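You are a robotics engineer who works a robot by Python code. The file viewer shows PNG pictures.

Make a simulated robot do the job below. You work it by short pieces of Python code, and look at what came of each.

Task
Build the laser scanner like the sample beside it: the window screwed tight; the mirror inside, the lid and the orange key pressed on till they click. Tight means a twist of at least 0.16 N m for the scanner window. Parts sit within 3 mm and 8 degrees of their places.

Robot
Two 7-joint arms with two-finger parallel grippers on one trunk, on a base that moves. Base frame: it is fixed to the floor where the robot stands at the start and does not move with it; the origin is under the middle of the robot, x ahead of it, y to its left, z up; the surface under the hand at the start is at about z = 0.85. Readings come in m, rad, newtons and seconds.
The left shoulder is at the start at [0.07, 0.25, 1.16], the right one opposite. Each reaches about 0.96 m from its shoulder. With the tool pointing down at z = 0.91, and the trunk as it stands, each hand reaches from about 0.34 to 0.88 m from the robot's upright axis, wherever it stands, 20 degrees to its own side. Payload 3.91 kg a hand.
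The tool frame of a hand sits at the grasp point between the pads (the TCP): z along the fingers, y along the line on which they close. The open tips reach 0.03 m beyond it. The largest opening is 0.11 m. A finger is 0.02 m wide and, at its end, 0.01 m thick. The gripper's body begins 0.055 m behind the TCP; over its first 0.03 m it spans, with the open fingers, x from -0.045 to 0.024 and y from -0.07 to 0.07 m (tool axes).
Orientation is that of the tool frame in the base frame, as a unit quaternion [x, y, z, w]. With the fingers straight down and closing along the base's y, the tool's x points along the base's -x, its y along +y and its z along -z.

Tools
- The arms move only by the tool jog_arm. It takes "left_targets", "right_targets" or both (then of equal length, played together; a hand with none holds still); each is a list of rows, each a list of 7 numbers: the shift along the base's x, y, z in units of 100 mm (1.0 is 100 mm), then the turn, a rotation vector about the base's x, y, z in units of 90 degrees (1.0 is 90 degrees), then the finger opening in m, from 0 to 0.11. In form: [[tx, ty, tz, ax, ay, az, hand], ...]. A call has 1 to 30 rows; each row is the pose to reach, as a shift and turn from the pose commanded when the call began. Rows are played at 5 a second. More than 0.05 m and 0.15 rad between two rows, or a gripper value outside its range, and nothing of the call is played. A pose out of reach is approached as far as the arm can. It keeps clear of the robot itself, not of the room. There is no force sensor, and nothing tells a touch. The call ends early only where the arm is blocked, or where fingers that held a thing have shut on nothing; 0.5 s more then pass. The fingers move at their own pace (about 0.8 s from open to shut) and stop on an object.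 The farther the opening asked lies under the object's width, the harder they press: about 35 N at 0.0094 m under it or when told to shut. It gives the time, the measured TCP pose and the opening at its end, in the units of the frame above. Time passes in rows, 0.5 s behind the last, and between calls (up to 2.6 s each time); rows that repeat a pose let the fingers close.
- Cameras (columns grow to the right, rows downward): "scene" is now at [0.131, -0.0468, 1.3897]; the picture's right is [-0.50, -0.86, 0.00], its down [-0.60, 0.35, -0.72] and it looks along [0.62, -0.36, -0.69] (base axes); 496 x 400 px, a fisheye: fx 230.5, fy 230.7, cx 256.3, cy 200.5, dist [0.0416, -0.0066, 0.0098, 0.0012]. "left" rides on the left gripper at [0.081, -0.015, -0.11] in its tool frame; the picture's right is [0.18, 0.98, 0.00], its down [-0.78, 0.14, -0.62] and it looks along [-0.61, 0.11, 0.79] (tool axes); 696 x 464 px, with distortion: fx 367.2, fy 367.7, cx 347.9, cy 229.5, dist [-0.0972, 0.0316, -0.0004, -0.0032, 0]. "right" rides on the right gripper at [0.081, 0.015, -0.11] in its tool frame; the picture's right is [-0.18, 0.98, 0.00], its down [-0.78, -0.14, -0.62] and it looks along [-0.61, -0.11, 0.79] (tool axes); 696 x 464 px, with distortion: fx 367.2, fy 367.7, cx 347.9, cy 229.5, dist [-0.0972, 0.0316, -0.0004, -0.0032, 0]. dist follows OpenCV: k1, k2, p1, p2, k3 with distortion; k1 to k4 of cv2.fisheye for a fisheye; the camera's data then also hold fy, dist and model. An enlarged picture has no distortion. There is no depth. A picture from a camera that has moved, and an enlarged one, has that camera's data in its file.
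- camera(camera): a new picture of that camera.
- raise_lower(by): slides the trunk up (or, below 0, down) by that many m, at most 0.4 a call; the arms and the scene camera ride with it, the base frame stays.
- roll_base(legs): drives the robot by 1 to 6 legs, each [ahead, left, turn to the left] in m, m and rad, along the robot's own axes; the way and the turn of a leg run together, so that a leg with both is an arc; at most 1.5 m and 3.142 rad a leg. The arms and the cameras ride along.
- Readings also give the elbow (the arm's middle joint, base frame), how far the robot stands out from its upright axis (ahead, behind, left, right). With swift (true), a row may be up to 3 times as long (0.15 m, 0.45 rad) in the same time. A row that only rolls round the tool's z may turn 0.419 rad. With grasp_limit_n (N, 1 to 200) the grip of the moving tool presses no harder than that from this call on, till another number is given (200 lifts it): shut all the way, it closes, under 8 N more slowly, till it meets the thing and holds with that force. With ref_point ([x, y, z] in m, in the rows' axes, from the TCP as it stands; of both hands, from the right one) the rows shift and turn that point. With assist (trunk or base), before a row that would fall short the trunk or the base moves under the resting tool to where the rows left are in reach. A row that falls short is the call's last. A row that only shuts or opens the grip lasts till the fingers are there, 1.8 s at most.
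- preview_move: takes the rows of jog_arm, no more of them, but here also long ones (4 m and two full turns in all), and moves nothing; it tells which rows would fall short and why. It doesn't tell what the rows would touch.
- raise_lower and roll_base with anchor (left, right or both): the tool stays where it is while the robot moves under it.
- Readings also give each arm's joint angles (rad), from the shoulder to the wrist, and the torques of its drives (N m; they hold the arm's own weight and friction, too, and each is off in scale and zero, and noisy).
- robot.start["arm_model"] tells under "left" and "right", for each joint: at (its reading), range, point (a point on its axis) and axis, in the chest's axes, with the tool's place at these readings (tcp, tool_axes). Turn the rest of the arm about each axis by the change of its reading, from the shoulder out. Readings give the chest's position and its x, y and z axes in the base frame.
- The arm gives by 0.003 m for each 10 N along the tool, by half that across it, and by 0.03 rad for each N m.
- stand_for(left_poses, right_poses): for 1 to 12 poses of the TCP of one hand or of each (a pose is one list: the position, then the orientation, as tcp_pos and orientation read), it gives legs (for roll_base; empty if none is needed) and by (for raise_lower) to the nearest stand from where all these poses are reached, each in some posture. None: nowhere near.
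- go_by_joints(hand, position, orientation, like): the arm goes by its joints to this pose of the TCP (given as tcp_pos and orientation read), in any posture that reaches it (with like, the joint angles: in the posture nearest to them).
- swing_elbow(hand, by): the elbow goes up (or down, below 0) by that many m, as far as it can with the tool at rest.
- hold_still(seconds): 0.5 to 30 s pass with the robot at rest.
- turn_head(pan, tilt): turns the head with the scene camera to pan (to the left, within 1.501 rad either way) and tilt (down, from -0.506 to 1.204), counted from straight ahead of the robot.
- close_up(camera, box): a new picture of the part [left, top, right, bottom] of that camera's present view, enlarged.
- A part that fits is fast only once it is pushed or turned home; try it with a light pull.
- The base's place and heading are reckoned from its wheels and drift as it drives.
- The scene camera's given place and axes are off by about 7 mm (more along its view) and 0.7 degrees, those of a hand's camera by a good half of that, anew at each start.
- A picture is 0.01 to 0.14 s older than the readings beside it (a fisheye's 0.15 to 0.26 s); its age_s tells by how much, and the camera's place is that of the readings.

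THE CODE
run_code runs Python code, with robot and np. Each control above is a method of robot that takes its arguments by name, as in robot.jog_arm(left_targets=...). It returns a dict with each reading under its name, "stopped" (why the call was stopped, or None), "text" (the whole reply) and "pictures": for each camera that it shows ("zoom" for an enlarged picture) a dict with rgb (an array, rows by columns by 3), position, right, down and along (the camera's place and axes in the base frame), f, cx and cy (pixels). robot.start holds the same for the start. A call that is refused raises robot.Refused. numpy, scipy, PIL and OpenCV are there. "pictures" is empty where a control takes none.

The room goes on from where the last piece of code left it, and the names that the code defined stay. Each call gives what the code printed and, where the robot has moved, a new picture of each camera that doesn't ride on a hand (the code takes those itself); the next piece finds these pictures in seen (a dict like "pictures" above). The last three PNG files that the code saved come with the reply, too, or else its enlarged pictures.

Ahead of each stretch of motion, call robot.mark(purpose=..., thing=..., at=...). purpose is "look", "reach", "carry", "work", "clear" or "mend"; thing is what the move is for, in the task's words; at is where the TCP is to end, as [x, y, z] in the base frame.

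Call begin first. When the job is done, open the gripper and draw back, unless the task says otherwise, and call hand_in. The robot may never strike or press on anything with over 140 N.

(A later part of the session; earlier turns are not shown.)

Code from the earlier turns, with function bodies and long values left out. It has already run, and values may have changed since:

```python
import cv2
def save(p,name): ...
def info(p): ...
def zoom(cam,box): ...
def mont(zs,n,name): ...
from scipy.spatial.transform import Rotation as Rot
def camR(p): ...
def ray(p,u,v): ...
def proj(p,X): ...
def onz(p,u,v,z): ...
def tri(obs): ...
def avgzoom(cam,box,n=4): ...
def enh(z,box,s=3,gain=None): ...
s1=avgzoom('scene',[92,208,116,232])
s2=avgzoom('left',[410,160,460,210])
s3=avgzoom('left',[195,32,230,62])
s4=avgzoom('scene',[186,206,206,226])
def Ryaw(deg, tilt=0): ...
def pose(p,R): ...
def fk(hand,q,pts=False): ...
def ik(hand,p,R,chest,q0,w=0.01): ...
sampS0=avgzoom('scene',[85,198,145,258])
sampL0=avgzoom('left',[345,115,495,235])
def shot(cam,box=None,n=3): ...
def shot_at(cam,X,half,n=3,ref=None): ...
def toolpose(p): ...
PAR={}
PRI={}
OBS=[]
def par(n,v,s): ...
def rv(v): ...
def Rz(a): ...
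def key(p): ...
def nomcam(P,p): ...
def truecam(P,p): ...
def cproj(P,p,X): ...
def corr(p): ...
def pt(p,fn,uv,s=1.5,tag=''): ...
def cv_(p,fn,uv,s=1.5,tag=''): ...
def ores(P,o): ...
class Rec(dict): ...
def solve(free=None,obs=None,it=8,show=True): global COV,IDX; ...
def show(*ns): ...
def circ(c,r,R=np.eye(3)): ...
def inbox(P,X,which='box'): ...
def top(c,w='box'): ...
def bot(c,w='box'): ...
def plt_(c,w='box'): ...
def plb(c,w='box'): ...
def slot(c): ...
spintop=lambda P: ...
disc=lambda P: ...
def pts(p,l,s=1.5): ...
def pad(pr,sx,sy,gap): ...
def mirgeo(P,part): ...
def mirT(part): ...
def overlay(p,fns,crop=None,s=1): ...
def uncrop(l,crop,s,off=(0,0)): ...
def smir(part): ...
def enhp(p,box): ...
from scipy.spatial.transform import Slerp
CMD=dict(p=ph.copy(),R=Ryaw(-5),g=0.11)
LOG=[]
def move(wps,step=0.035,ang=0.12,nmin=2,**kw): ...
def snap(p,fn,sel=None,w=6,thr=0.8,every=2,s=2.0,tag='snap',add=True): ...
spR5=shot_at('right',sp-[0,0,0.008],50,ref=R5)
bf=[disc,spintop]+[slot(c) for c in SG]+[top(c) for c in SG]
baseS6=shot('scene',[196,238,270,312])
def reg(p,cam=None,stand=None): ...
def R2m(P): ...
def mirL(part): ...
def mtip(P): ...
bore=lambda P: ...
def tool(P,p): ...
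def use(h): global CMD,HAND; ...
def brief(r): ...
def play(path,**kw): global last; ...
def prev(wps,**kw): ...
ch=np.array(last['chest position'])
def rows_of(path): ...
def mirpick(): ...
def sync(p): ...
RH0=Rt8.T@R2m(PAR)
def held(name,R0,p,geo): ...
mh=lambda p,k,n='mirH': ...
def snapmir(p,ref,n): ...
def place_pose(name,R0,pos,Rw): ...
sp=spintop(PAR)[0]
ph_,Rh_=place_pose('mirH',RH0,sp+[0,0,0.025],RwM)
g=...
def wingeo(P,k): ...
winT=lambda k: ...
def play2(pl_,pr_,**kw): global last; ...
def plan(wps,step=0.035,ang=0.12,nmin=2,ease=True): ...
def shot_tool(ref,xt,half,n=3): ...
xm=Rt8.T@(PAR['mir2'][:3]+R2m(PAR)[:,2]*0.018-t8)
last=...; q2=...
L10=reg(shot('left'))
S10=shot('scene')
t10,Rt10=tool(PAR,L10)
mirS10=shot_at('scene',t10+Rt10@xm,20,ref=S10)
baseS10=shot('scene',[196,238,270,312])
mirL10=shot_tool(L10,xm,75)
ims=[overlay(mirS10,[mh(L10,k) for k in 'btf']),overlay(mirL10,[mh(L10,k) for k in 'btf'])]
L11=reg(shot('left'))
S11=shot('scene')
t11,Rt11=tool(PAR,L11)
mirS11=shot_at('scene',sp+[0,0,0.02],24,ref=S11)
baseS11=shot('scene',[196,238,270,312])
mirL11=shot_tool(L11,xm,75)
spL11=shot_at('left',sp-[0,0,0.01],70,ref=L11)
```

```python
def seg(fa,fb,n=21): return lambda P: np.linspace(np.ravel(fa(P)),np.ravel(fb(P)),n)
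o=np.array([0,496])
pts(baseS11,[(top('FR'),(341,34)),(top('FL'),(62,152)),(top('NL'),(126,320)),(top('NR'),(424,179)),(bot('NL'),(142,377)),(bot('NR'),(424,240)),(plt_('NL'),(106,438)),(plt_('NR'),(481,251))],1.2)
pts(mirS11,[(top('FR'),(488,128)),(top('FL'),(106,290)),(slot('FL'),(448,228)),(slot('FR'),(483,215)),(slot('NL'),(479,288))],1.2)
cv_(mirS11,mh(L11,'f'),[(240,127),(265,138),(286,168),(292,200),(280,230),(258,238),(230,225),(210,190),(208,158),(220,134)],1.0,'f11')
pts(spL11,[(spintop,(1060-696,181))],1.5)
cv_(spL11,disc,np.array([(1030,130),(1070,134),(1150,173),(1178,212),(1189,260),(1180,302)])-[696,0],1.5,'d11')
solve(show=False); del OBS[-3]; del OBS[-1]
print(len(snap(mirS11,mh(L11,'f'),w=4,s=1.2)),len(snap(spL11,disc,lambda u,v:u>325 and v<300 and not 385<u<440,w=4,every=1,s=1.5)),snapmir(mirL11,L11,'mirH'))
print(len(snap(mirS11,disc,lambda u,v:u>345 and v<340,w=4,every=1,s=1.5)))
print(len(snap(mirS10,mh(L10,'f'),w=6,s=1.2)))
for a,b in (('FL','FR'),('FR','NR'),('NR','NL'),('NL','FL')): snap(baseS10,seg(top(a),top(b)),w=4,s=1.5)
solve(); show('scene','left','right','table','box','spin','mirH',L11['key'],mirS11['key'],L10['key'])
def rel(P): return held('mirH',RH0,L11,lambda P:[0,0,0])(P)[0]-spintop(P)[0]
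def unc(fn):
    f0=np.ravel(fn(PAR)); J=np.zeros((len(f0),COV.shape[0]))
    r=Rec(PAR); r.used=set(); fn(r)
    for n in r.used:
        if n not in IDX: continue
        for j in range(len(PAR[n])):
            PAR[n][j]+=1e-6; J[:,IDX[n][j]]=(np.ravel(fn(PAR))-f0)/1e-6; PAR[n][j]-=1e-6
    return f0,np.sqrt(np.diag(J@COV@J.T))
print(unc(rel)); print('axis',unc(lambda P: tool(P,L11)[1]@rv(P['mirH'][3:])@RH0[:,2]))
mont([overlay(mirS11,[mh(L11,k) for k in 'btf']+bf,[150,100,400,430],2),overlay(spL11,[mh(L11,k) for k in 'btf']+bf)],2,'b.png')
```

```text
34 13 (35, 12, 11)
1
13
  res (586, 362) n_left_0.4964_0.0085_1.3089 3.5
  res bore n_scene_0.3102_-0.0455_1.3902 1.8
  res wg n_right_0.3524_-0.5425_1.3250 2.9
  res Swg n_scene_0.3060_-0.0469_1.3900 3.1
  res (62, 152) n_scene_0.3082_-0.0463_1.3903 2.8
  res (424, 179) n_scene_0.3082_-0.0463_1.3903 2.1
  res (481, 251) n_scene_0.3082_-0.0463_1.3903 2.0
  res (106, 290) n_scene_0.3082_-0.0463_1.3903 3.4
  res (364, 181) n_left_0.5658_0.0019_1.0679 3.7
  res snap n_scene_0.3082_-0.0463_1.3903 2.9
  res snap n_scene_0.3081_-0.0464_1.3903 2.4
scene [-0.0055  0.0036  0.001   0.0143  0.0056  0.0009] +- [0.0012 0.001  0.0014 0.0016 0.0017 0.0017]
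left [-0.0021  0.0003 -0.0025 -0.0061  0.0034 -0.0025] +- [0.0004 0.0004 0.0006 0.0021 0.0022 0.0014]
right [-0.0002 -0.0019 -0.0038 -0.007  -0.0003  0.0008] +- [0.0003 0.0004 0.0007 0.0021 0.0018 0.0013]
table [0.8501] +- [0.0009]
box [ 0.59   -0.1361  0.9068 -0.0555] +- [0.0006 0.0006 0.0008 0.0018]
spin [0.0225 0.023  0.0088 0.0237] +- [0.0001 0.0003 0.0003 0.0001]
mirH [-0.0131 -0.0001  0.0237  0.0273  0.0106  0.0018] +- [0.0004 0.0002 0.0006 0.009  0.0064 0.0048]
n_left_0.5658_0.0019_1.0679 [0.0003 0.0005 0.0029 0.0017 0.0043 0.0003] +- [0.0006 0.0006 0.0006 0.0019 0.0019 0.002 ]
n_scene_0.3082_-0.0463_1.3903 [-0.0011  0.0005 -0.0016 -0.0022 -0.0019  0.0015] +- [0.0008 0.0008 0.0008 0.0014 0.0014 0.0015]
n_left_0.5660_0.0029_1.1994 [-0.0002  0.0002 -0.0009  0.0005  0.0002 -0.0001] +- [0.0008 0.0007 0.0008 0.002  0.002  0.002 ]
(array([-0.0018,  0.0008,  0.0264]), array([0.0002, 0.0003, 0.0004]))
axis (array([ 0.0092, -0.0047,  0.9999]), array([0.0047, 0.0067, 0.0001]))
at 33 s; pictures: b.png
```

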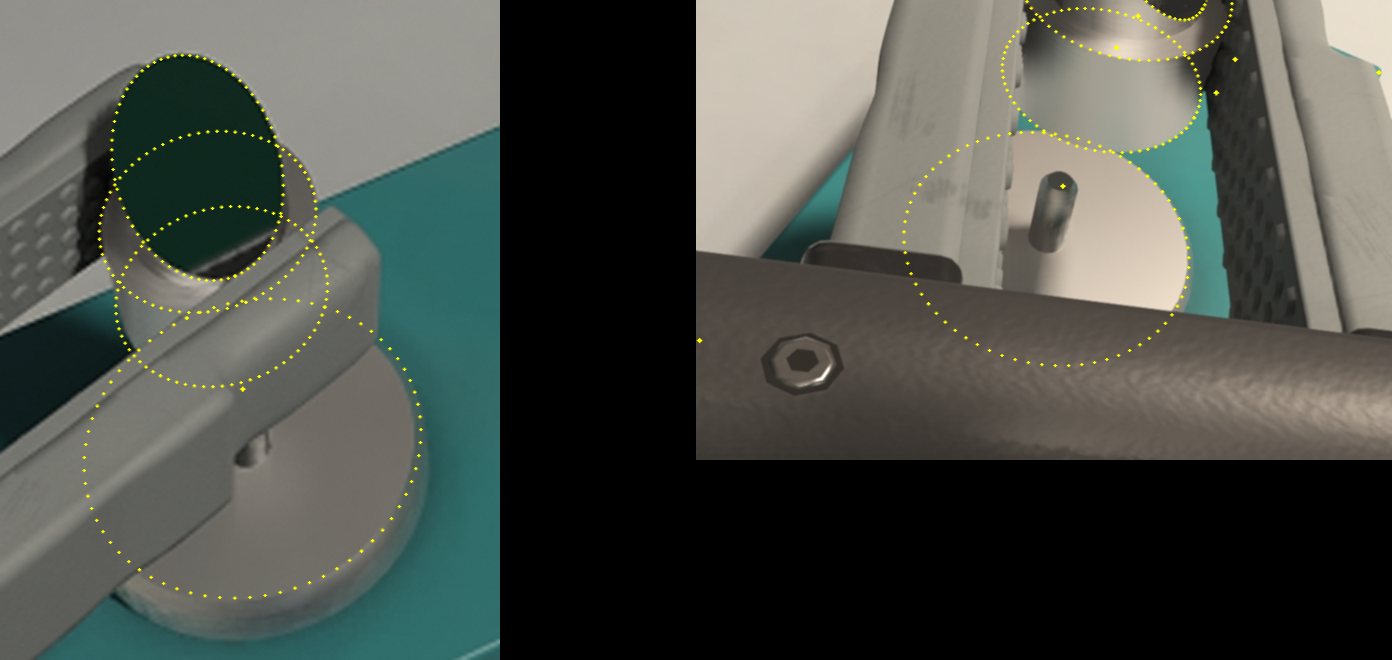

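```python
for n in PAR:
    if n.startswith('n_'): PRI[n]=(np.zeros(6),np.array([.002]*3+[.003]*3))
def reg(p,cam=None,stand=None):
    if cam: p['cam']=cam
    if stand is not None: p['stand']=stand
    U,_,Vt=np.linalg.svd(camR(p)); p['R']=U@Vt; p['key']=key(p)
    if p['key'] not in PAR: par(p['key'],np.zeros(6),[.002]*3+[.003]*3)
    return p
par('spr',[0.002,0.003],.001)
sptop=lambda P: circ(spintop(P)[0],P['spr'][0])
spbase=lambda P: circ(inbox(P,[0,P['spin'][0],P['spin'][2]])[0],P['spr'][1])
spL11b=shot_at('left',sp-[0.002,0.003,0.012],34,ref=L11)
def rms(o): return np.sqrt(np.mean(ores(PAR,o)**2))*o['s']
OBS[:]=[o for o in OBS if not(o['tag'] in('(586, 362)','(62, 152)','(106, 290)','wg','Swg') or (o['tag']=='snap' and rms(o)>2.2))]
solve(); 
f2=[disc,sptop,spbase]
ed=[seg(top(a),top(b)) for a,b in (('FL','FR'),('FR','NR'),('NR','NL'),('NL','FL'))]
mont([overlay(spL11b,f2),overlay(spR5,f2+ed),overlay(s4,f2,[150,150,350,350],2.4),overlay(s3,f2),overlay(baseS11,f2+ed,[40,10,460,400],1.2),overlay(baseS6,f2+ed,[40,10,460,400],1.2)],2,'a.png')
print(unc(rel)); show('spin')
```

```text
res (173, 392) n_right_0.3524_-0.5425_1.3250 2.4
  res bore n_scene_0.3102_-0.0455_1.3902 1.7
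  res (424, 179) n_scene_0.3082_-0.0463_1.3903 2.1
  res (481, 251) n_scene_0.3082_-0.0463_1.3903 1.9
  res (364, 181) n_left_0.5658_0.0019_1.0679 2.6
(array([-0.0019,  0.001 ,  0.0263]), array([0.0002, 0.0004, 0.0005]))
spin [0.0225 0.0227 0.0084 0.0237] +- [0.0002 0.0003 0.0003 0.0001]
at 33 s; pictures: a.png
```

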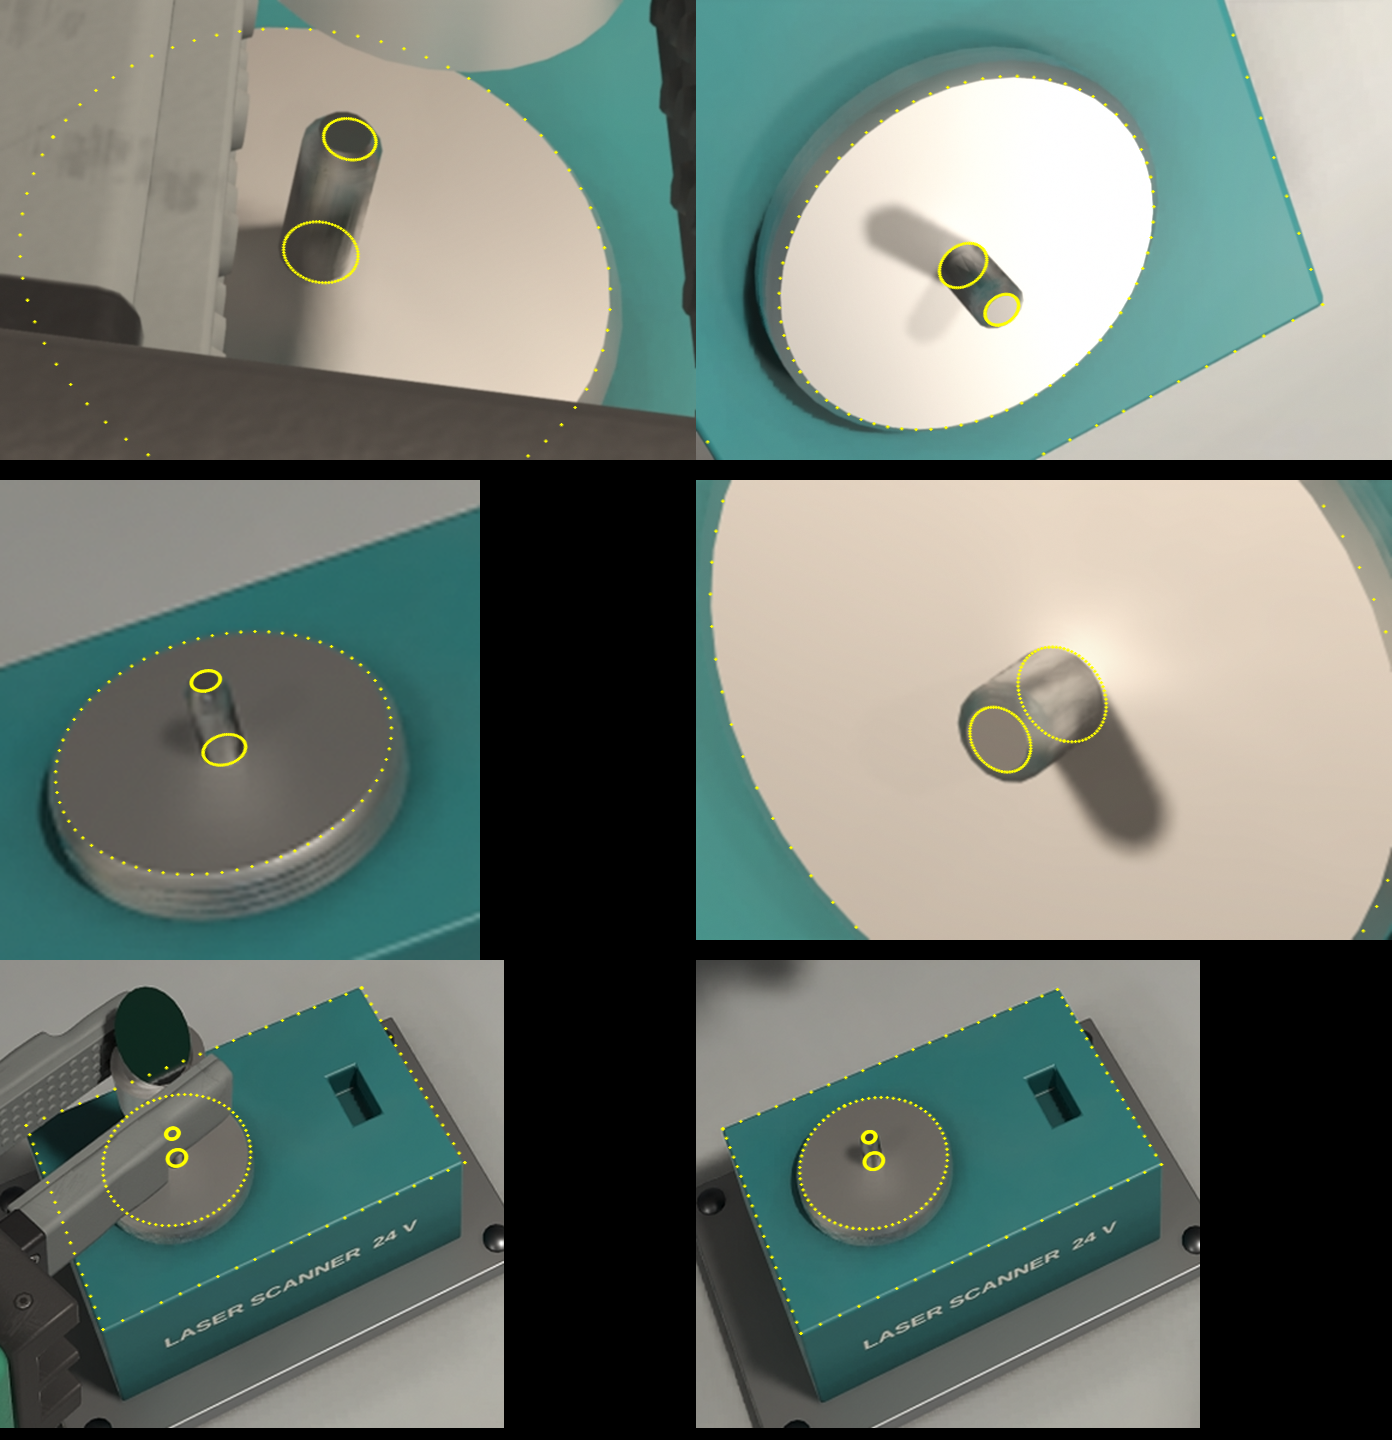

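```python
u,v=proj(S11,sp+[0,0,0.02])[0]
def shift(a,b,box):
    A_=g(a)[box[1]:box[3],box[0]:box[2]]; B_=g(b)[box[1]:box[3],box[0]:box[2]]
    M=np.eye(2,3,dtype=np.float32); M[:,2]=cv2.phaseCorrelate(A_,B_,cv2.createHanningWindow(A_.shape[::-1],cv2.CV_32F))[0]
    return M[:,2]
g=lambda p: cv2.cvtColor(p['rgb'],cv2.COLOR_RGB2GRAY).astype(np.float32)
for i in range(4):
    z=zoom('scene',[u-24,v-24,u+24,v+24]); print(z['age_s'],z['position'],shift(mirS11,z,[180,100,330,260]),shift(mirS11,z,[400,110,496,320]))
z2_=zoom('scene',[196,238,270,312]); print(shift(baseS11,z2_,[110,10,230,130]),shift(baseS11,z2_,[280,20,490,280]))
print(mirS11['position'],mirS11['along'],baseS11['position'],baseS11['along'])
zz=shot_at('left',sp-[0,0,0.01],70,ref=L11); print(zz['position'],spL11['position'],shift(spL11,zz,[320,160,520,300]))
z['cam']='scene'; z2_['cam']='scene'
mont([overlay(z,[mh(L11,'f')]+f2+ed,[90,100,496,430],1.7),overlay(z2_,[mh(L11,'f')]+f2+ed,[50,10,350,260],2.3)],2,'a.png')
```

```text
0.231 [ 0.3082 -0.0463  1.3903] [ 0.0082 -0.0156] [ 0.0156 -0.0111]
0.231 [ 0.3082 -0.0463  1.3903] [0.0152 0.0122] [ 0.0096 -0.0307]
0.231 [ 0.3082 -0.0463  1.3903] [-0.0047 -0.002 ] [-0.046  -0.0061]
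0.231 [ 0.3082 -0.0463  1.3903] [-0.0151  0.0001] [0.0331 0.0258]
[-0.0092  0.0083] [0.0398 0.0113]
[ 0.3082 -0.0463  1.3903] [ 0.6235 -0.3648 -0.6914] [ 0.3082 -0.0463  1.3903] [ 0.6235 -0.3648 -0.6914]
[0.5658 0.0019 1.0679] [0.5658 0.0019 1.0679] [0.0097 0.0321]
at 33 s; pictures: a.png
```

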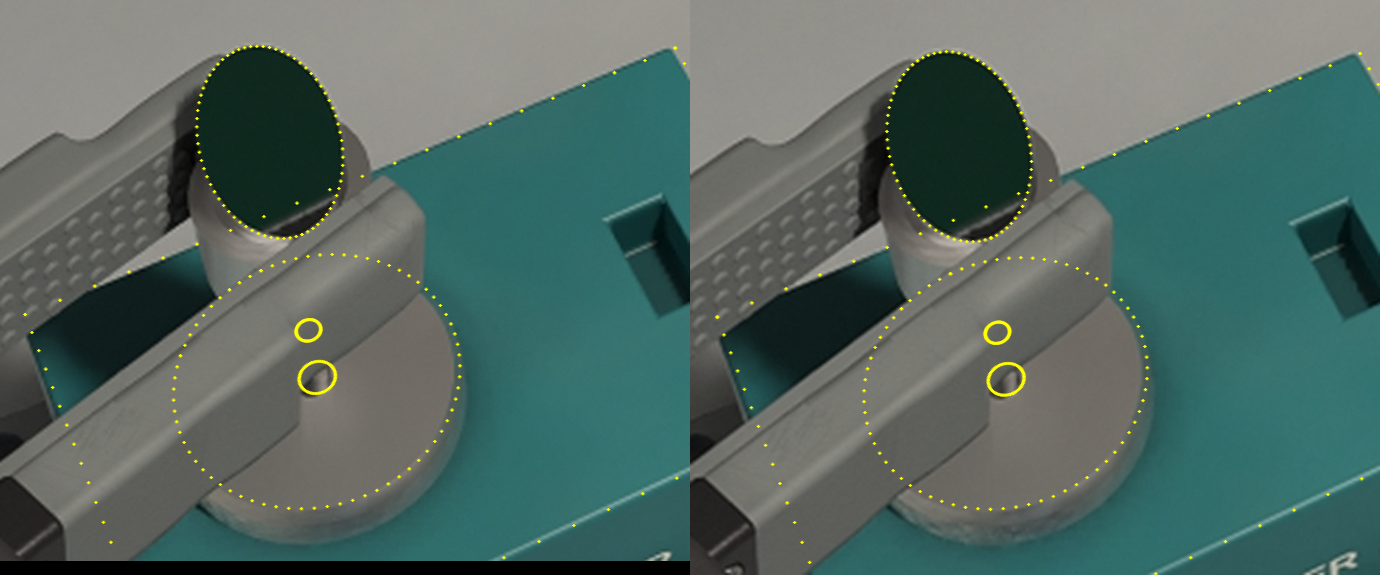

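```python
par('lag11',0.003,0.005)
for o in OBS:
    if o['p'] is mirS11 and 'mirH' in o['dep']:
        o['fn']=lambda P: mh(L11,'f')(P)+[0,0,P['lag11'][0]]; o.pop('dep')
print(len(snap(spL11b,sptop,w=6,every=6)),len(snap(spL11b,spbase,lambda u,v:v>255,w=5,every=5,thr=0.4)),len(snap(spR5,sptop,w=3,every=6)),len(snap(s3,sptop,w=3,every=6)))
solve(); show('lag11','scene','left','right','table','box','spin','spr','mirH',L11['key'],mirS11['key'])
print(unc(rel)); print('axis',unc(lambda P: tool(P,L11)[1]@rv(P['mirH'][3:])@RH0[:,2])); print(tool(PAR,L11)[0],spintop(PAR))
mont([overlay(z,[mh(L11,'f')]+f2+ed,[90,100,496,430],1.7),overlay(spL11b,f2+[mh(L11,'b')])],2,'a.png')
```

```text
6 5 10 7
lag11 [0.0046] +- [0.0007]
scene [-0.0049 -0.0004  0.0018  0.009   0.0048  0.0009] +- [0.0018 0.0017 0.002  0.0022 0.0024 0.0022]
left [-0.0018  0.0008 -0.0019 -0.0033  0.0015 -0.0023] +- [0.0005 0.0005 0.0007 0.0025 0.0026 0.0016]
right [-0.0001 -0.0015 -0.0035 -0.0051 -0.0008  0.0009] +- [0.0004 0.0005 0.0008 0.0024 0.0022 0.0014]
table [0.8504] +- [0.0013]
box [ 0.5901 -0.1364  0.9076 -0.0559] +- [0.001  0.001  0.0012 0.0024]
spin [0.0226 0.0225 0.0078 0.0237] +- [0.0002 0.0003 0.0003 0.0001]
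spr [0.002  0.0029] +- [0.     0.0001]
mirH [-0.0132 -0.0001  0.0237  0.0343  0.0173  0.0024] +- [0.0005 0.0002 0.0008 0.0099 0.007  0.005 ]
n_left_0.5658_0.0019_1.0679 [-0.0001  0.0001  0.0015 -0.0003  0.0023  0.0001] +- [0.0011 0.0011 0.0011 0.0028 0.0027 0.003 ]
n_scene_0.3082_-0.0463_1.3903 [-0.0002 -0.0001 -0.     -0.0006  0.0009  0.0015] +- [0.0014 0.0014 0.0013 0.0023 0.0023 0.0021]
(array([-0.0022,  0.0003,  0.0249]), array([0.0002, 0.0004, 0.0005]))
axis (array([0.0032, 0.0031, 1.    ]), array([0.0051, 0.0074, 0.    ]))
[ 0.5823 -0.0933  0.9718] [[ 0.5914 -0.1138  0.9301]]
at 33 s; pictures: a.png
```

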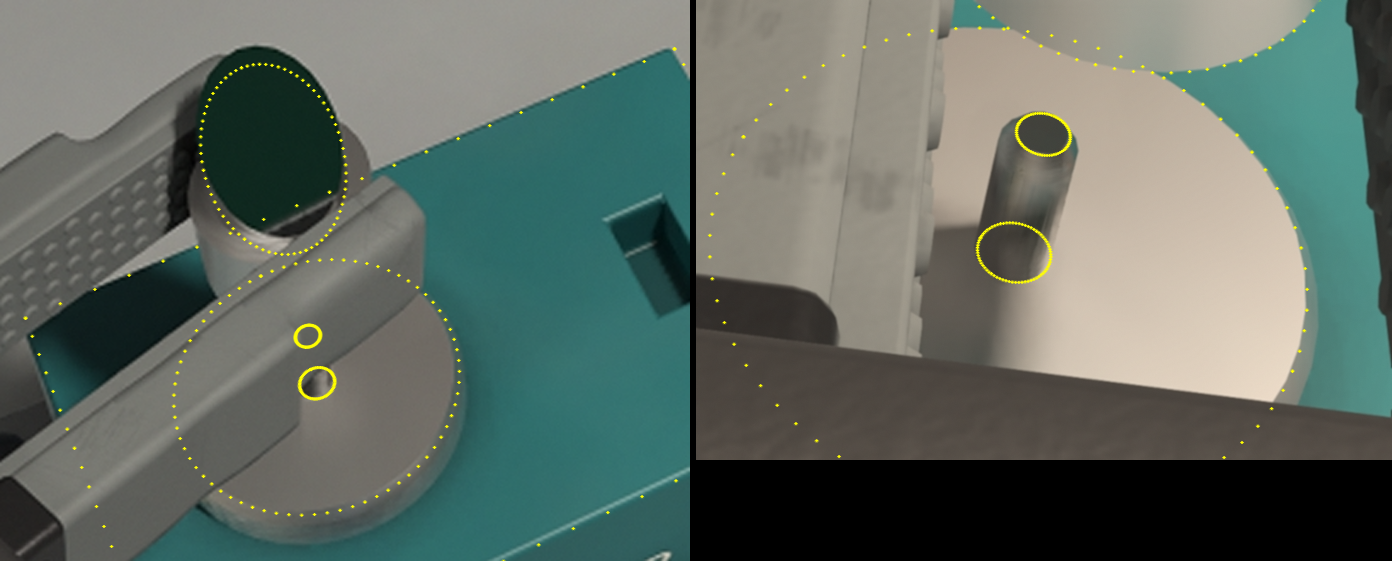

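```python
def line(d,fr,R=None,g=None):
    p0,R0=CMD['p'].copy(),CMD['R']; R1_=R0 if R is None else R; sl=Slerp([0,1],Rot.concatenate([R0,R1_]))
    return [(p0+np.array(d)*f,sl(min(max(f,0),1)),CMD['g'] if g is None else g) for f in fr]
sync(L11); d=-rel(PAR)+[0,0,0.004]
play(line(d,[0.35,0.75,0.96,1]))
L12=reg(shot('left')); S12=shot('scene')
mirS12=shot_at('scene',sp+[0,-0.01,0.01],26,ref=S12); spL12=shot_at('left',sp-[0,0,0.005],62,ref=L12)
print(tool(PAR,L12)[0])
sl_=[seg(slot(a),slot(b),9) for a,b in (('FL','FR'),('FR','NR'),('NR','NL'),('NL','FL'))]
mont([overlay(mirS12,[mh(L12,'f')]+f2+ed,[30,80,496,430],1.5),overlay(spL12,f2+[mh(L12,'b')])],2,'a.png')
```

```text
sync [-0.0022  0.0003  0.    ]
stopped None | t 34.1 | tcp [0.5866, -0.094, 0.9505] cmd [ 0.5844 -0.0937  0.9509] | rot err [-0.0036  0.002   0.0006] | gap 0.0253
  q [1.415, 0.508, -2.004, 2.258, -0.581, -0.609, -1.29] tau [19.72, 1.94, 7.36, 4.05, -0.56, -0.31, 0.02] elbow [0.6027, 0.4275, 1.0972] chest [0.1817, -0.0006, 1.1597]
[ 0.5852 -0.0926  0.9493]
at 34 s; pictures: scene, a.png
```

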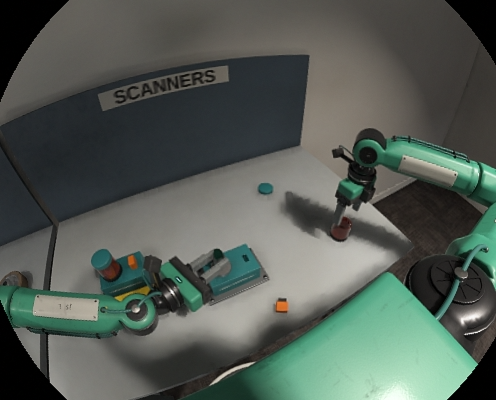

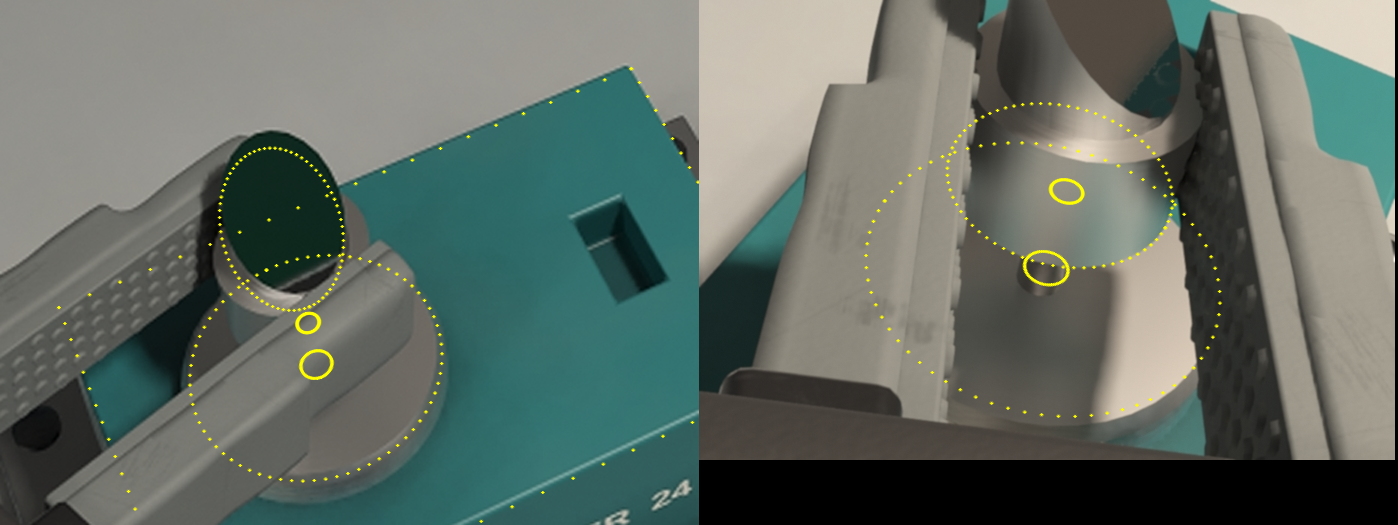

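```python
PAR[L12['key']][:]=PAR[L11['key']]; PRI[L12['key']]=(PAR[L11['key']].copy(),np.array([.0012]*3+[.002]*3))
par('lag12',0.001,0.001)
fm=lambda P: mh(L12,'f')(P)+[0,0,P['lag12'][0]]
c=[30,80,496,430]
n0=len(OBS)
cv_(mirS12,fm,uncrop([(270,130),(305,143),(333,180),(343,225),(323,280),(295,294),(255,277),(228,230),(226,175),(243,142)],c,1.5),1.0)
pts(mirS12,[(top('FR'),uncrop([(628,65)],c,1.5)),(slot('FL'),uncrop([(568,216)],c,1.5)),(slot('NL'),uncrop([(618,303)],c,1.5)),(slot('NR'),uncrop([(670,281)],c,1.5))],1.2)
cv_(spL12,spbase,np.array([(1017,279),(1025,291),(1040,296),(1054,291)])-[699,0],1.5)
solve(show=False); del OBS[n0:]
print(len(snap(mirS12,fm,w=3,s=1.2)),len(snap(mirS12,ed[0],lambda u,v:u>275,w=3,s=1.2,every=1)),len(snap(mirS12,ed[1],w=3,s=1.2,every=1)),len(snap(mirS12,ed[3],lambda u,v:335<v<380,w=3,s=1.2,every=1)),[len(snap(mirS12,e,w=3,s=1.2)) for e in sl_])
print(len(snap(spL12,spbase,lambda u,v:v>278,w=4,every=4,thr=0.4,s=1.5)),len(snap(spL12,disc,lambda u,v:v>375 and u>395,w=5,every=1,thr=0.6,s=1.5)))
print([len(snap(spL12,e,lambda u,v:(u<95 and v<300) or (u>600 and v<120),w=6,every=1,s=2.5)) for e in ed])
solve(); show('lag12',L12['key'],'mirH')
def relm(ref): return lambda P: held('mirH',RH0,ref,lambda P:[0,0,0])(P)[0]-spintop(P)[0]
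print(unc(relm(L12)),unc(relm(L11)))
mont([overlay(mirS12,[fm]+f2+ed+sl_,c,1.49),overlay(spL12,f2+ed+[mh(L12,'b')])],2,'a.png')
```

```text
36 9 9 3 [3, 4, 4, 4]
8 8
[3, 4, 0, 0]
lag12 [0.002] +- [0.0005]
n_left_0.5687_0.0025_1.0471 [-0.0002 -0.0005  0.0015 -0.0006  0.0024  0.0001] +- [0.0008 0.0008 0.0008 0.0018 0.0019 0.002 ]
mirH [-0.0133 -0.      0.024   0.0335  0.0178  0.0017] +- [0.0004 0.0002 0.0007 0.0091 0.0064 0.0047]
(array([0.0003, 0.0001, 0.0039]), array([0.0002, 0.0003, 0.0004])) (array([-0.0021,  0.0003,  0.0249]), array([0.0002, 0.0004, 0.0005]))
at 34 s; pictures: a.png
```

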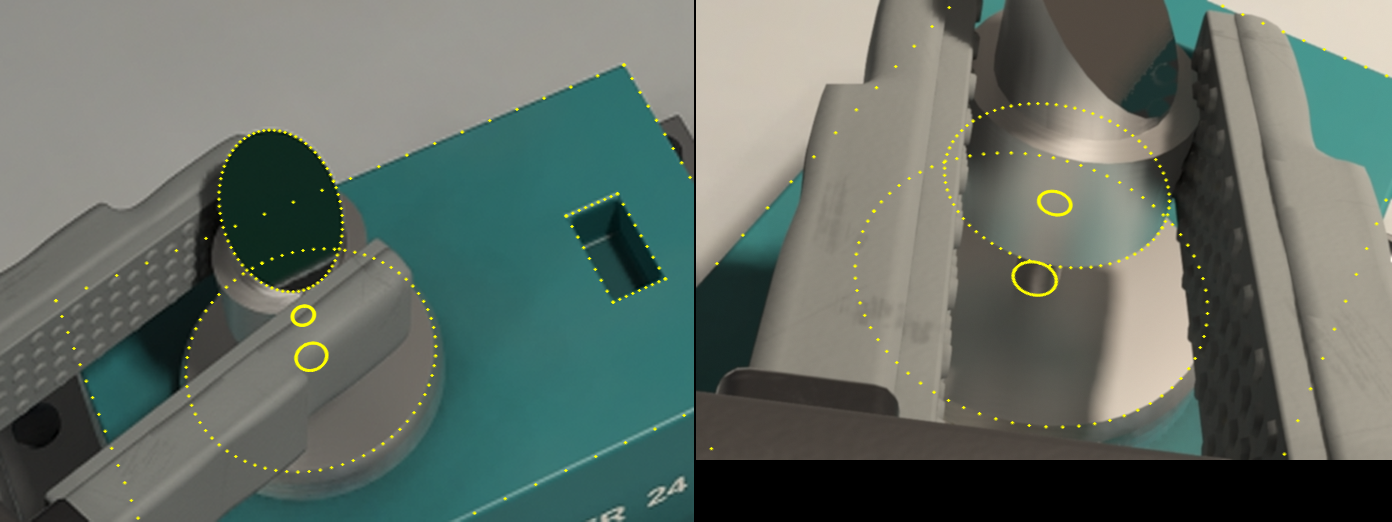

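```python
sync(L12); r_=relm(L12)(PAR); zseat=CMD['p'][2]-r_[2]-(PAR['spin'][1]-PAR['spin'][2]); print('tcp z with hub on disc',zseat)
robot.mark(purpose='work',thing='mirror',at=[float(CMD['p'][0]),float(CMD['p'][1]),float(zseat)])
play(line([-r_[0],-r_[1],-0.013],[0.2,0.45,0.7,0.92,1]))
L13=reg(shot('left')); S13=shot('scene')
mirS13=shot_at('scene',sp+[0,-0.01,0.01],26,ref=S13); mirL13=shot_tool(L13,xm,75)
PAR[L13['key']][:]=PAR[L12['key']]; PAR[reg(mirS13)['key']][:]=PAR[mirS12['key']]; print(relm(L13)(PAR))
mont([overlay(mirS13,[mh(L13,'f')]+ed,c,1.49),overlay(mirL13,[disc]+ed+[mh(L13,k) for k in 'btf'])],2,'a.png')
```

```text
sync [ 0.0004  0.0005 -0.0001]
tcp z with hub on disc 0.9323899979190842
stopped None | t 35.4 | tcp [0.5863, -0.0944, 0.9392] cmd [ 0.5845 -0.0932  0.9379] | rot err [-0.0004  0.0016 -0.0003] | gap 0.0253
  q [1.381, 0.508, -2.004, 2.241, -0.614, -0.602, -1.288] tau [18.96, 0.79, 6.76, 2.74, -0.62, -0.5, 0.07] elbow [0.6021, 0.4303, 1.083] chest [0.1815, -0.0004, 1.1597]
[ 0.001  -0.0003 -0.0073]
at 35 s; pictures: scene, a.png
```

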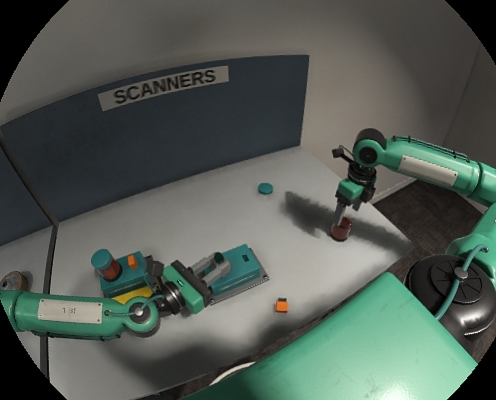

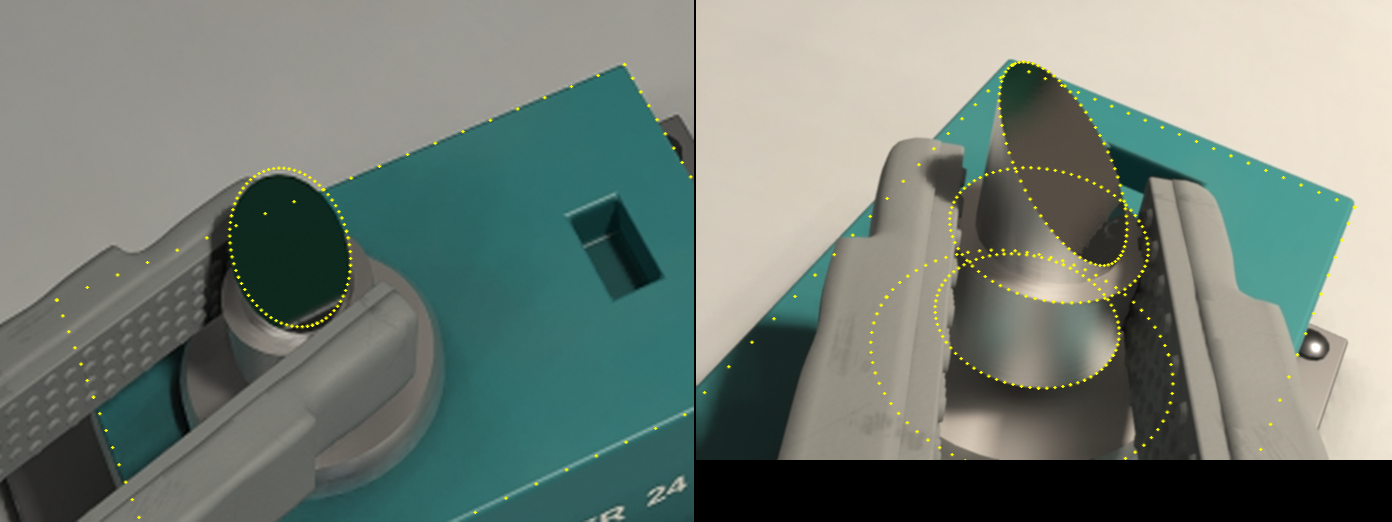

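```python
def force(hand,tau0,xt=(0,0,0.02)):
    q=np.array(last[hand+'_joint angles']); T,RT,Pp,Ax=fk(hand,q,True); X=T+RT@np.array(xt)
    J=np.cross(Ax,X-Pp); dt=np.array(last[hand+'_joint torques'])-tau0; w=1/np.array([1.2,1,1,1.2,.15,.15,.15])
    A_=np.vstack([J*w[:,None],np.eye(3)/50]); F=np.linalg.lstsq(A_,np.r_[dt*w,0,0,0],rcond=None)[0]; return F,dt
tau0=np.mean([l[2]['left_joint torques'] for l in LOG[-3:]],0)
play(line([0,0,zseat-0.003-CMD['p'][2]],[0.25,0.55,0.85,1]),grasp_limit_n=35)
print(force('left',tau0))
L14=reg(shot('left')); S14=shot('scene')
mirS14=shot_at('scene',sp+[0,-0.01,0.01],26,ref=S14); mirL14=shot_tool(L14,xm,75)
PAR[L14['key']][:]=PAR[L12['key']]*0.5; PAR[reg(mirS14)['key']][:]=PAR[mirS12['key']]; print(relm(L14)(PAR))
par('bmir',[0,0,0.001,0,0,0],[.001,.001,.004,.02,.02,.1])
def bmir(k,n='bmir'): return lambda P: inbox(P,mirgeo(P,k)@(rv(P[n][3:])@Rz(np.pi)).T+[0,P['spin'][0],P['spin'][2]]+P[n][:3])
mont([overlay(mirS14,[bmir('f')]+ed,c,1.49),overlay(mirL14,[disc]+ed+[mh(L14,k) for k in 'btf'])],2,'a.png')
```

```text
stopped None | t 36.6 | tcp [0.5864, -0.0933, 0.9341] cmd [ 0.5845 -0.0932  0.9294] | rot err [-0.0049 -0.0024  0.0023] | gap 0.025
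  q [1.374, 0.506, -2.014, 2.231, -0.644, -0.606, -1.271] tau [15.37, 1.28, 2.68, 0.77, 0.45, 0.28, -0.12] elbow [0.5948, 0.4262, 1.0848] chest [0.1805, -0.0012, 1.1603]
(array([-0.1486, -1.5774, -9.7372]), array([-4.62  ,  0.3167, -4.1367, -2.3333,  1.    ,  0.73  , -0.1567]))
[-0.0018  0.0013 -0.0147]
at 37 s; pictures: scene, a.png
```

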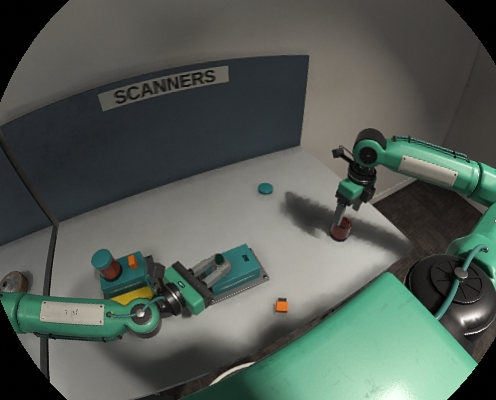

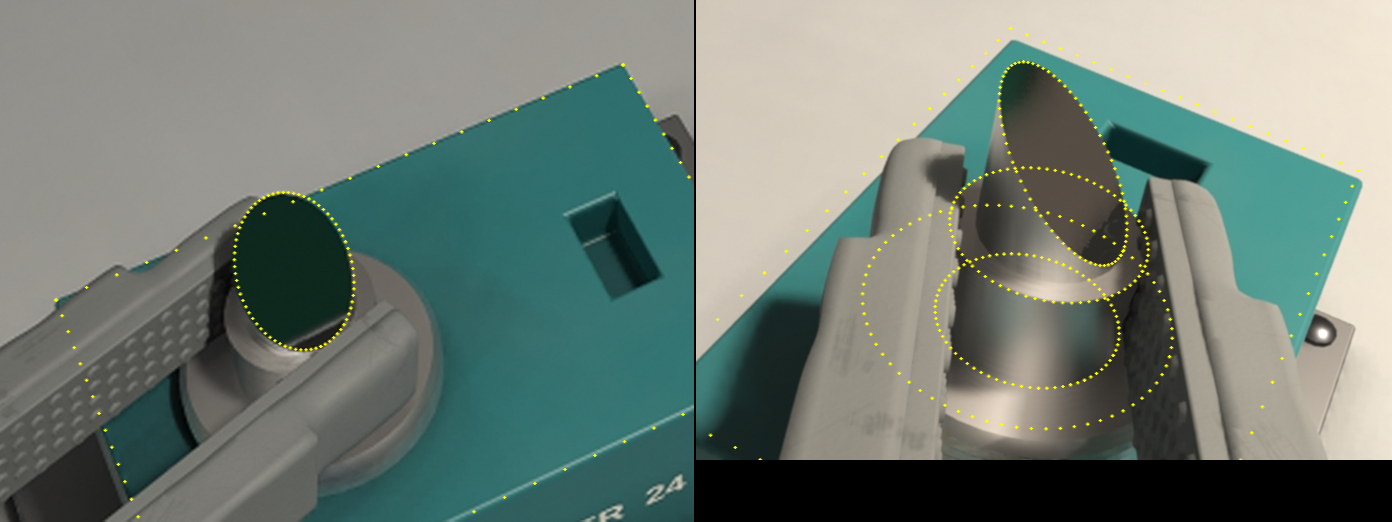

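```python
play(line([0,0,-0.006],[0.4,0.8,1]))
print(force('left',tau0))
L15=reg(shot('left')); S15=shot('scene')
mirS15=shot_at('scene',sp+[0,-0.01,0.01],26,ref=S15); mirL15=shot_tool(L15,xm,75)
PAR[reg(mirS15)['key']][:]=PAR[mirS12['key']]
mont([overlay(mirS15,[bmir('f')]+ed,c,1.49),overlay(mirL15,[disc]+ed+[mh(L15,k) for k in 'btf'])],2,'a.png')
```

```text
stopped None | t 37.3 | tcp [0.5864, -0.0932, 0.9336] cmd [ 0.5845 -0.0932  0.9234] | rot err [-0.0178 -0.0105 -0.0003] | gap 0.025
  q [1.354, 0.51, -2.005, 2.224, -0.675, -0.6, -1.262] tau [11.24, 2.65, -3.71, -1.82, 2.17, 1.54, -0.02] elbow [0.5966, 0.4285, 1.0769] chest [0.1791, -0.0008, 1.1611]
(array([ -1.3387,  -1.3498, -24.5673]), array([ -8.75  ,   1.6867, -10.5267,  -4.9233,   2.72  ,   1.99  ,  -0.0567]))
at 37 s; pictures: scene, a.png
```

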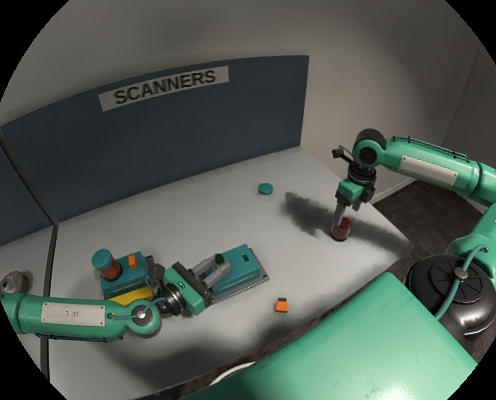

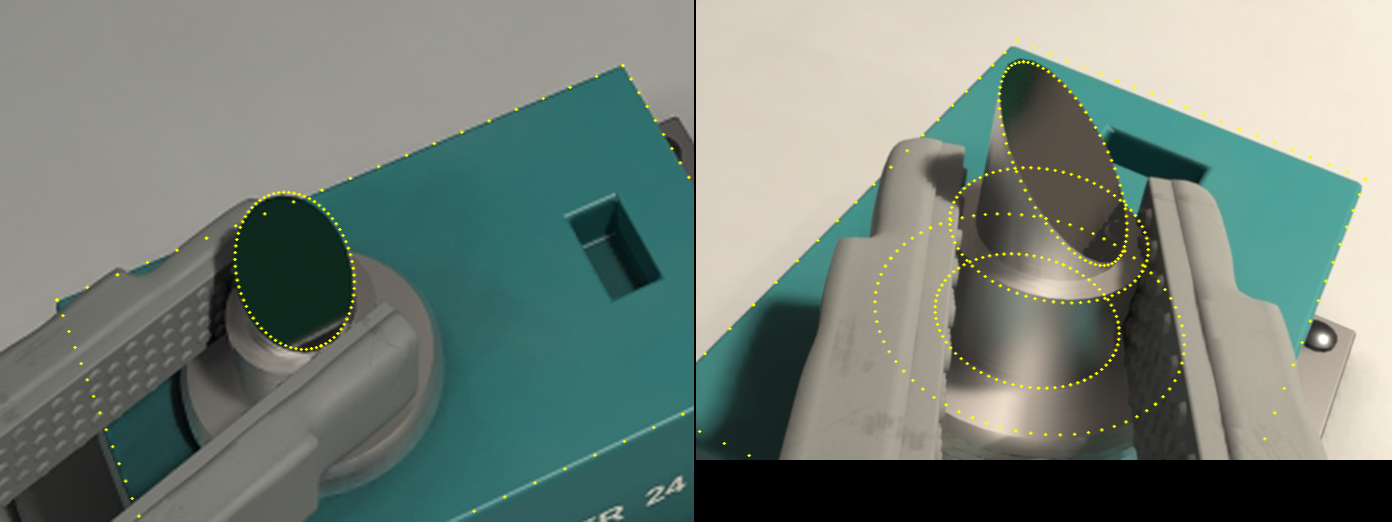

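```python
play(line([0,0,0.9362-CMD['p'][2]],[0.45,0.85,0.98,1]))
print(force('left',tau0))
L16=reg(shot('left')); S16=shot('scene')
mirS16=shot_at('scene',sp+[0,-0.01,0.01],26,ref=S16); mirL16=shot_tool(L16,xm,75)
PAR[reg(mirS16)['key']][:]=PAR[mirS12['key']]
print('box shift in hand cam vs 10N press',shift(mirL14,mirL16,[560,140,696,380]),'; 13 vs 14',shift(mirL14,mirL13,[560,140,696,380]),'; 15 vs 14',shift(mirL14,mirL15,[560,140,696,380]))
mont([overlay(mirS16,[bmir('f')]+ed,c,1.49),overlay(mirL16,[disc]+ed+[mh(L16,k) for k in 'btf'])],2,'a.png')
```

```text
stopped None | t 38.5 | tcp [0.5864, -0.0953, 0.9368] cmd [ 0.5845 -0.0932  0.9362] | rot err [0.0003 0.0027 0.0006] | gap 0.025
  q [1.388, 0.504, -2.016, 2.239, -0.623, -0.607, -1.276] tau [19.75, 1.47, 7.1, 3.38, -0.64, -0.25, -0.01] elbow [0.5974, 0.4275, 1.0841] chest [0.1814, -0.0019, 1.1605]
(array([-1.5134,  1.6587,  0.7297]), array([-0.24  ,  0.5067,  0.2833,  0.2767, -0.09  ,  0.2   , -0.0467]))
box shift in hand cam vs 10N press [-5.5364  9.3509] ; 13 vs 14 [-6.9753 13.6983] ; 15 vs 14 [0.2195 5.3811]
at 38 s; pictures: scene, a.png
```

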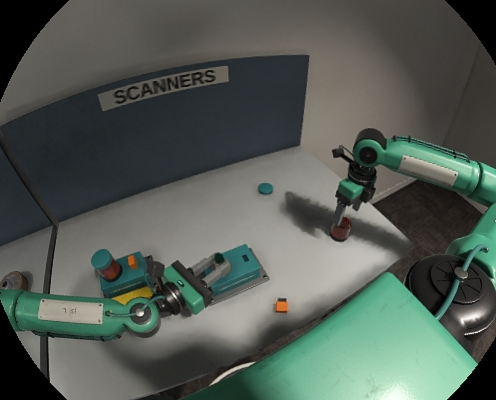

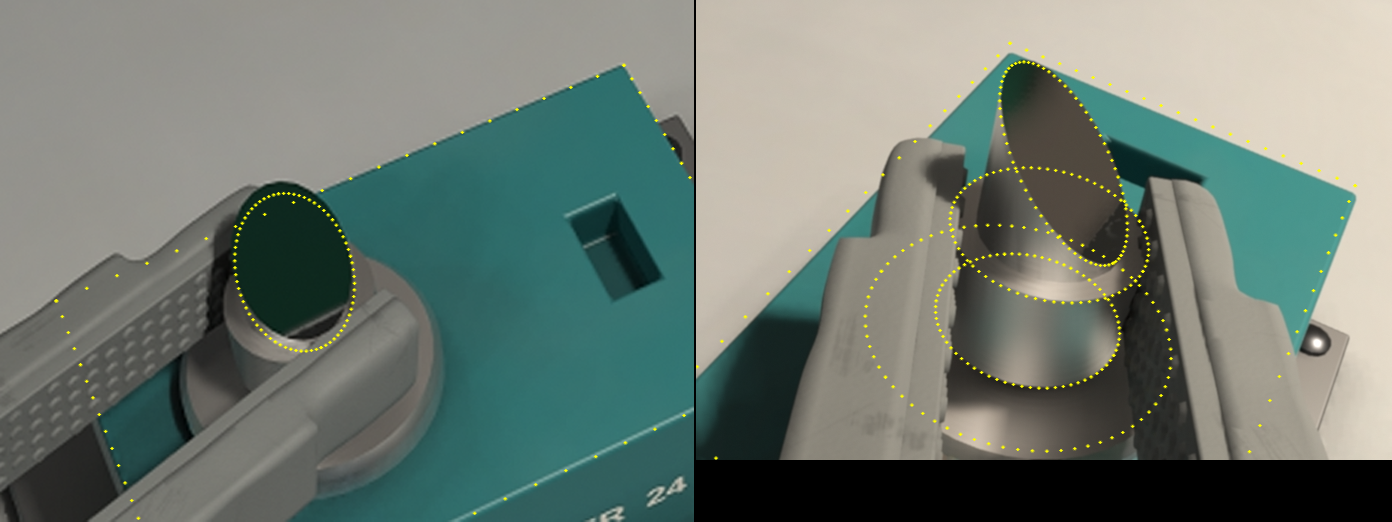

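```python
def snapbox(p,w='box',sel=None,ww=3):
    return [len(snap(p,seg(top(a,w),top(b,w)),sel,w=ww,s=1.2,every=1)) for a,b in (('FL','FR'),('FR','NR'),('NR','NL'),('NL','FL'))]
for nm,p in (('bm14',mirS14),('bm15',mirS15),('bm16',mirS16)):
    par(nm,[0,0,0.001 if nm!='bm16' else 0.0038,0,0,0],[.0003,.0003,.004,.01,.01,.1])
    snapbox(p,sel=lambda u,v:u>275 and v<300); [snap(p,e,w=3,s=1.2) for e in sl_]; snap(p,bmir('f',nm),w=3,s=1.2)
c1=[120,120,380,380]
cv_(s1,smir('f'),uncrop([(862,310),(885,345),(920,370),(960,379),(1000,370),(1030,340),(1046,290),(1037,240)],c1,2.5,(660,0)),1.0,'sm')
c2=[130,10,570,450]
cv_(s2,smir('b'),uncrop([(780,310),(795,250),(840,208),(900,185),(960,178),(1020,192),(1060,232)],c2,1.5,(660,0)),2,'smb')
cv_(s2,smir('t'),uncrop([(860,320),(900,293),(960,277),(1020,277)],c2,1.5,(660,0)),2,'smt')
print(snapbox(sampS0,'samp',lambda u,v:not(90<u<300 and v<290),4),snapbox(sampL0,'samp',lambda u,v:v<200 or u<280,4))
solve(); show('smir','bm14','bm15','bm16','spin')
es=[seg(top(a,'samp'),top(b,'samp')) for a,b in (('FL','FR'),('FR','NR'),('NR','NL'),('NL','FL'))]
mont([overlay(enhp(s1,c1),[smir(k) for k in 'btf']+es,c1,2),overlay(enhp(s2,c2),[smir(k) for k in 'btf']+es),overlay(sampS0,es),overlay(sampL0,es)],2,'a.png')
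```

```text
[5, 19, 12, 4] [10, 19, 20, 3]
  res (173, 392) n_right_0.3524_-0.5425_1.3250 2.4
smir [3.075  0.0008] +- [0.0426 0.0003]
bm14 [ 0.      0.0001  0.0006 -0.0032  0.0005  0.0101] +- [0.0003 0.0002 0.0008 0.0082 0.0098 0.0306]
bm15 [ 0.      0.0001  0.0005 -0.0033  0.0005  0.0188] +- [0.0003 0.0002 0.0008 0.0082 0.0098 0.0343]
bm16 [ 0.    -0.     0.005  0.     0.     0.009] +- [0.0003 0.0002 0.0008 0.0082 0.0098 0.032 ]
spin [0.0225 0.0227 0.0081 0.0237] +- [0.0001 0.0002 0.0002 0.0001]
at 38 s; pictures: a.png
```

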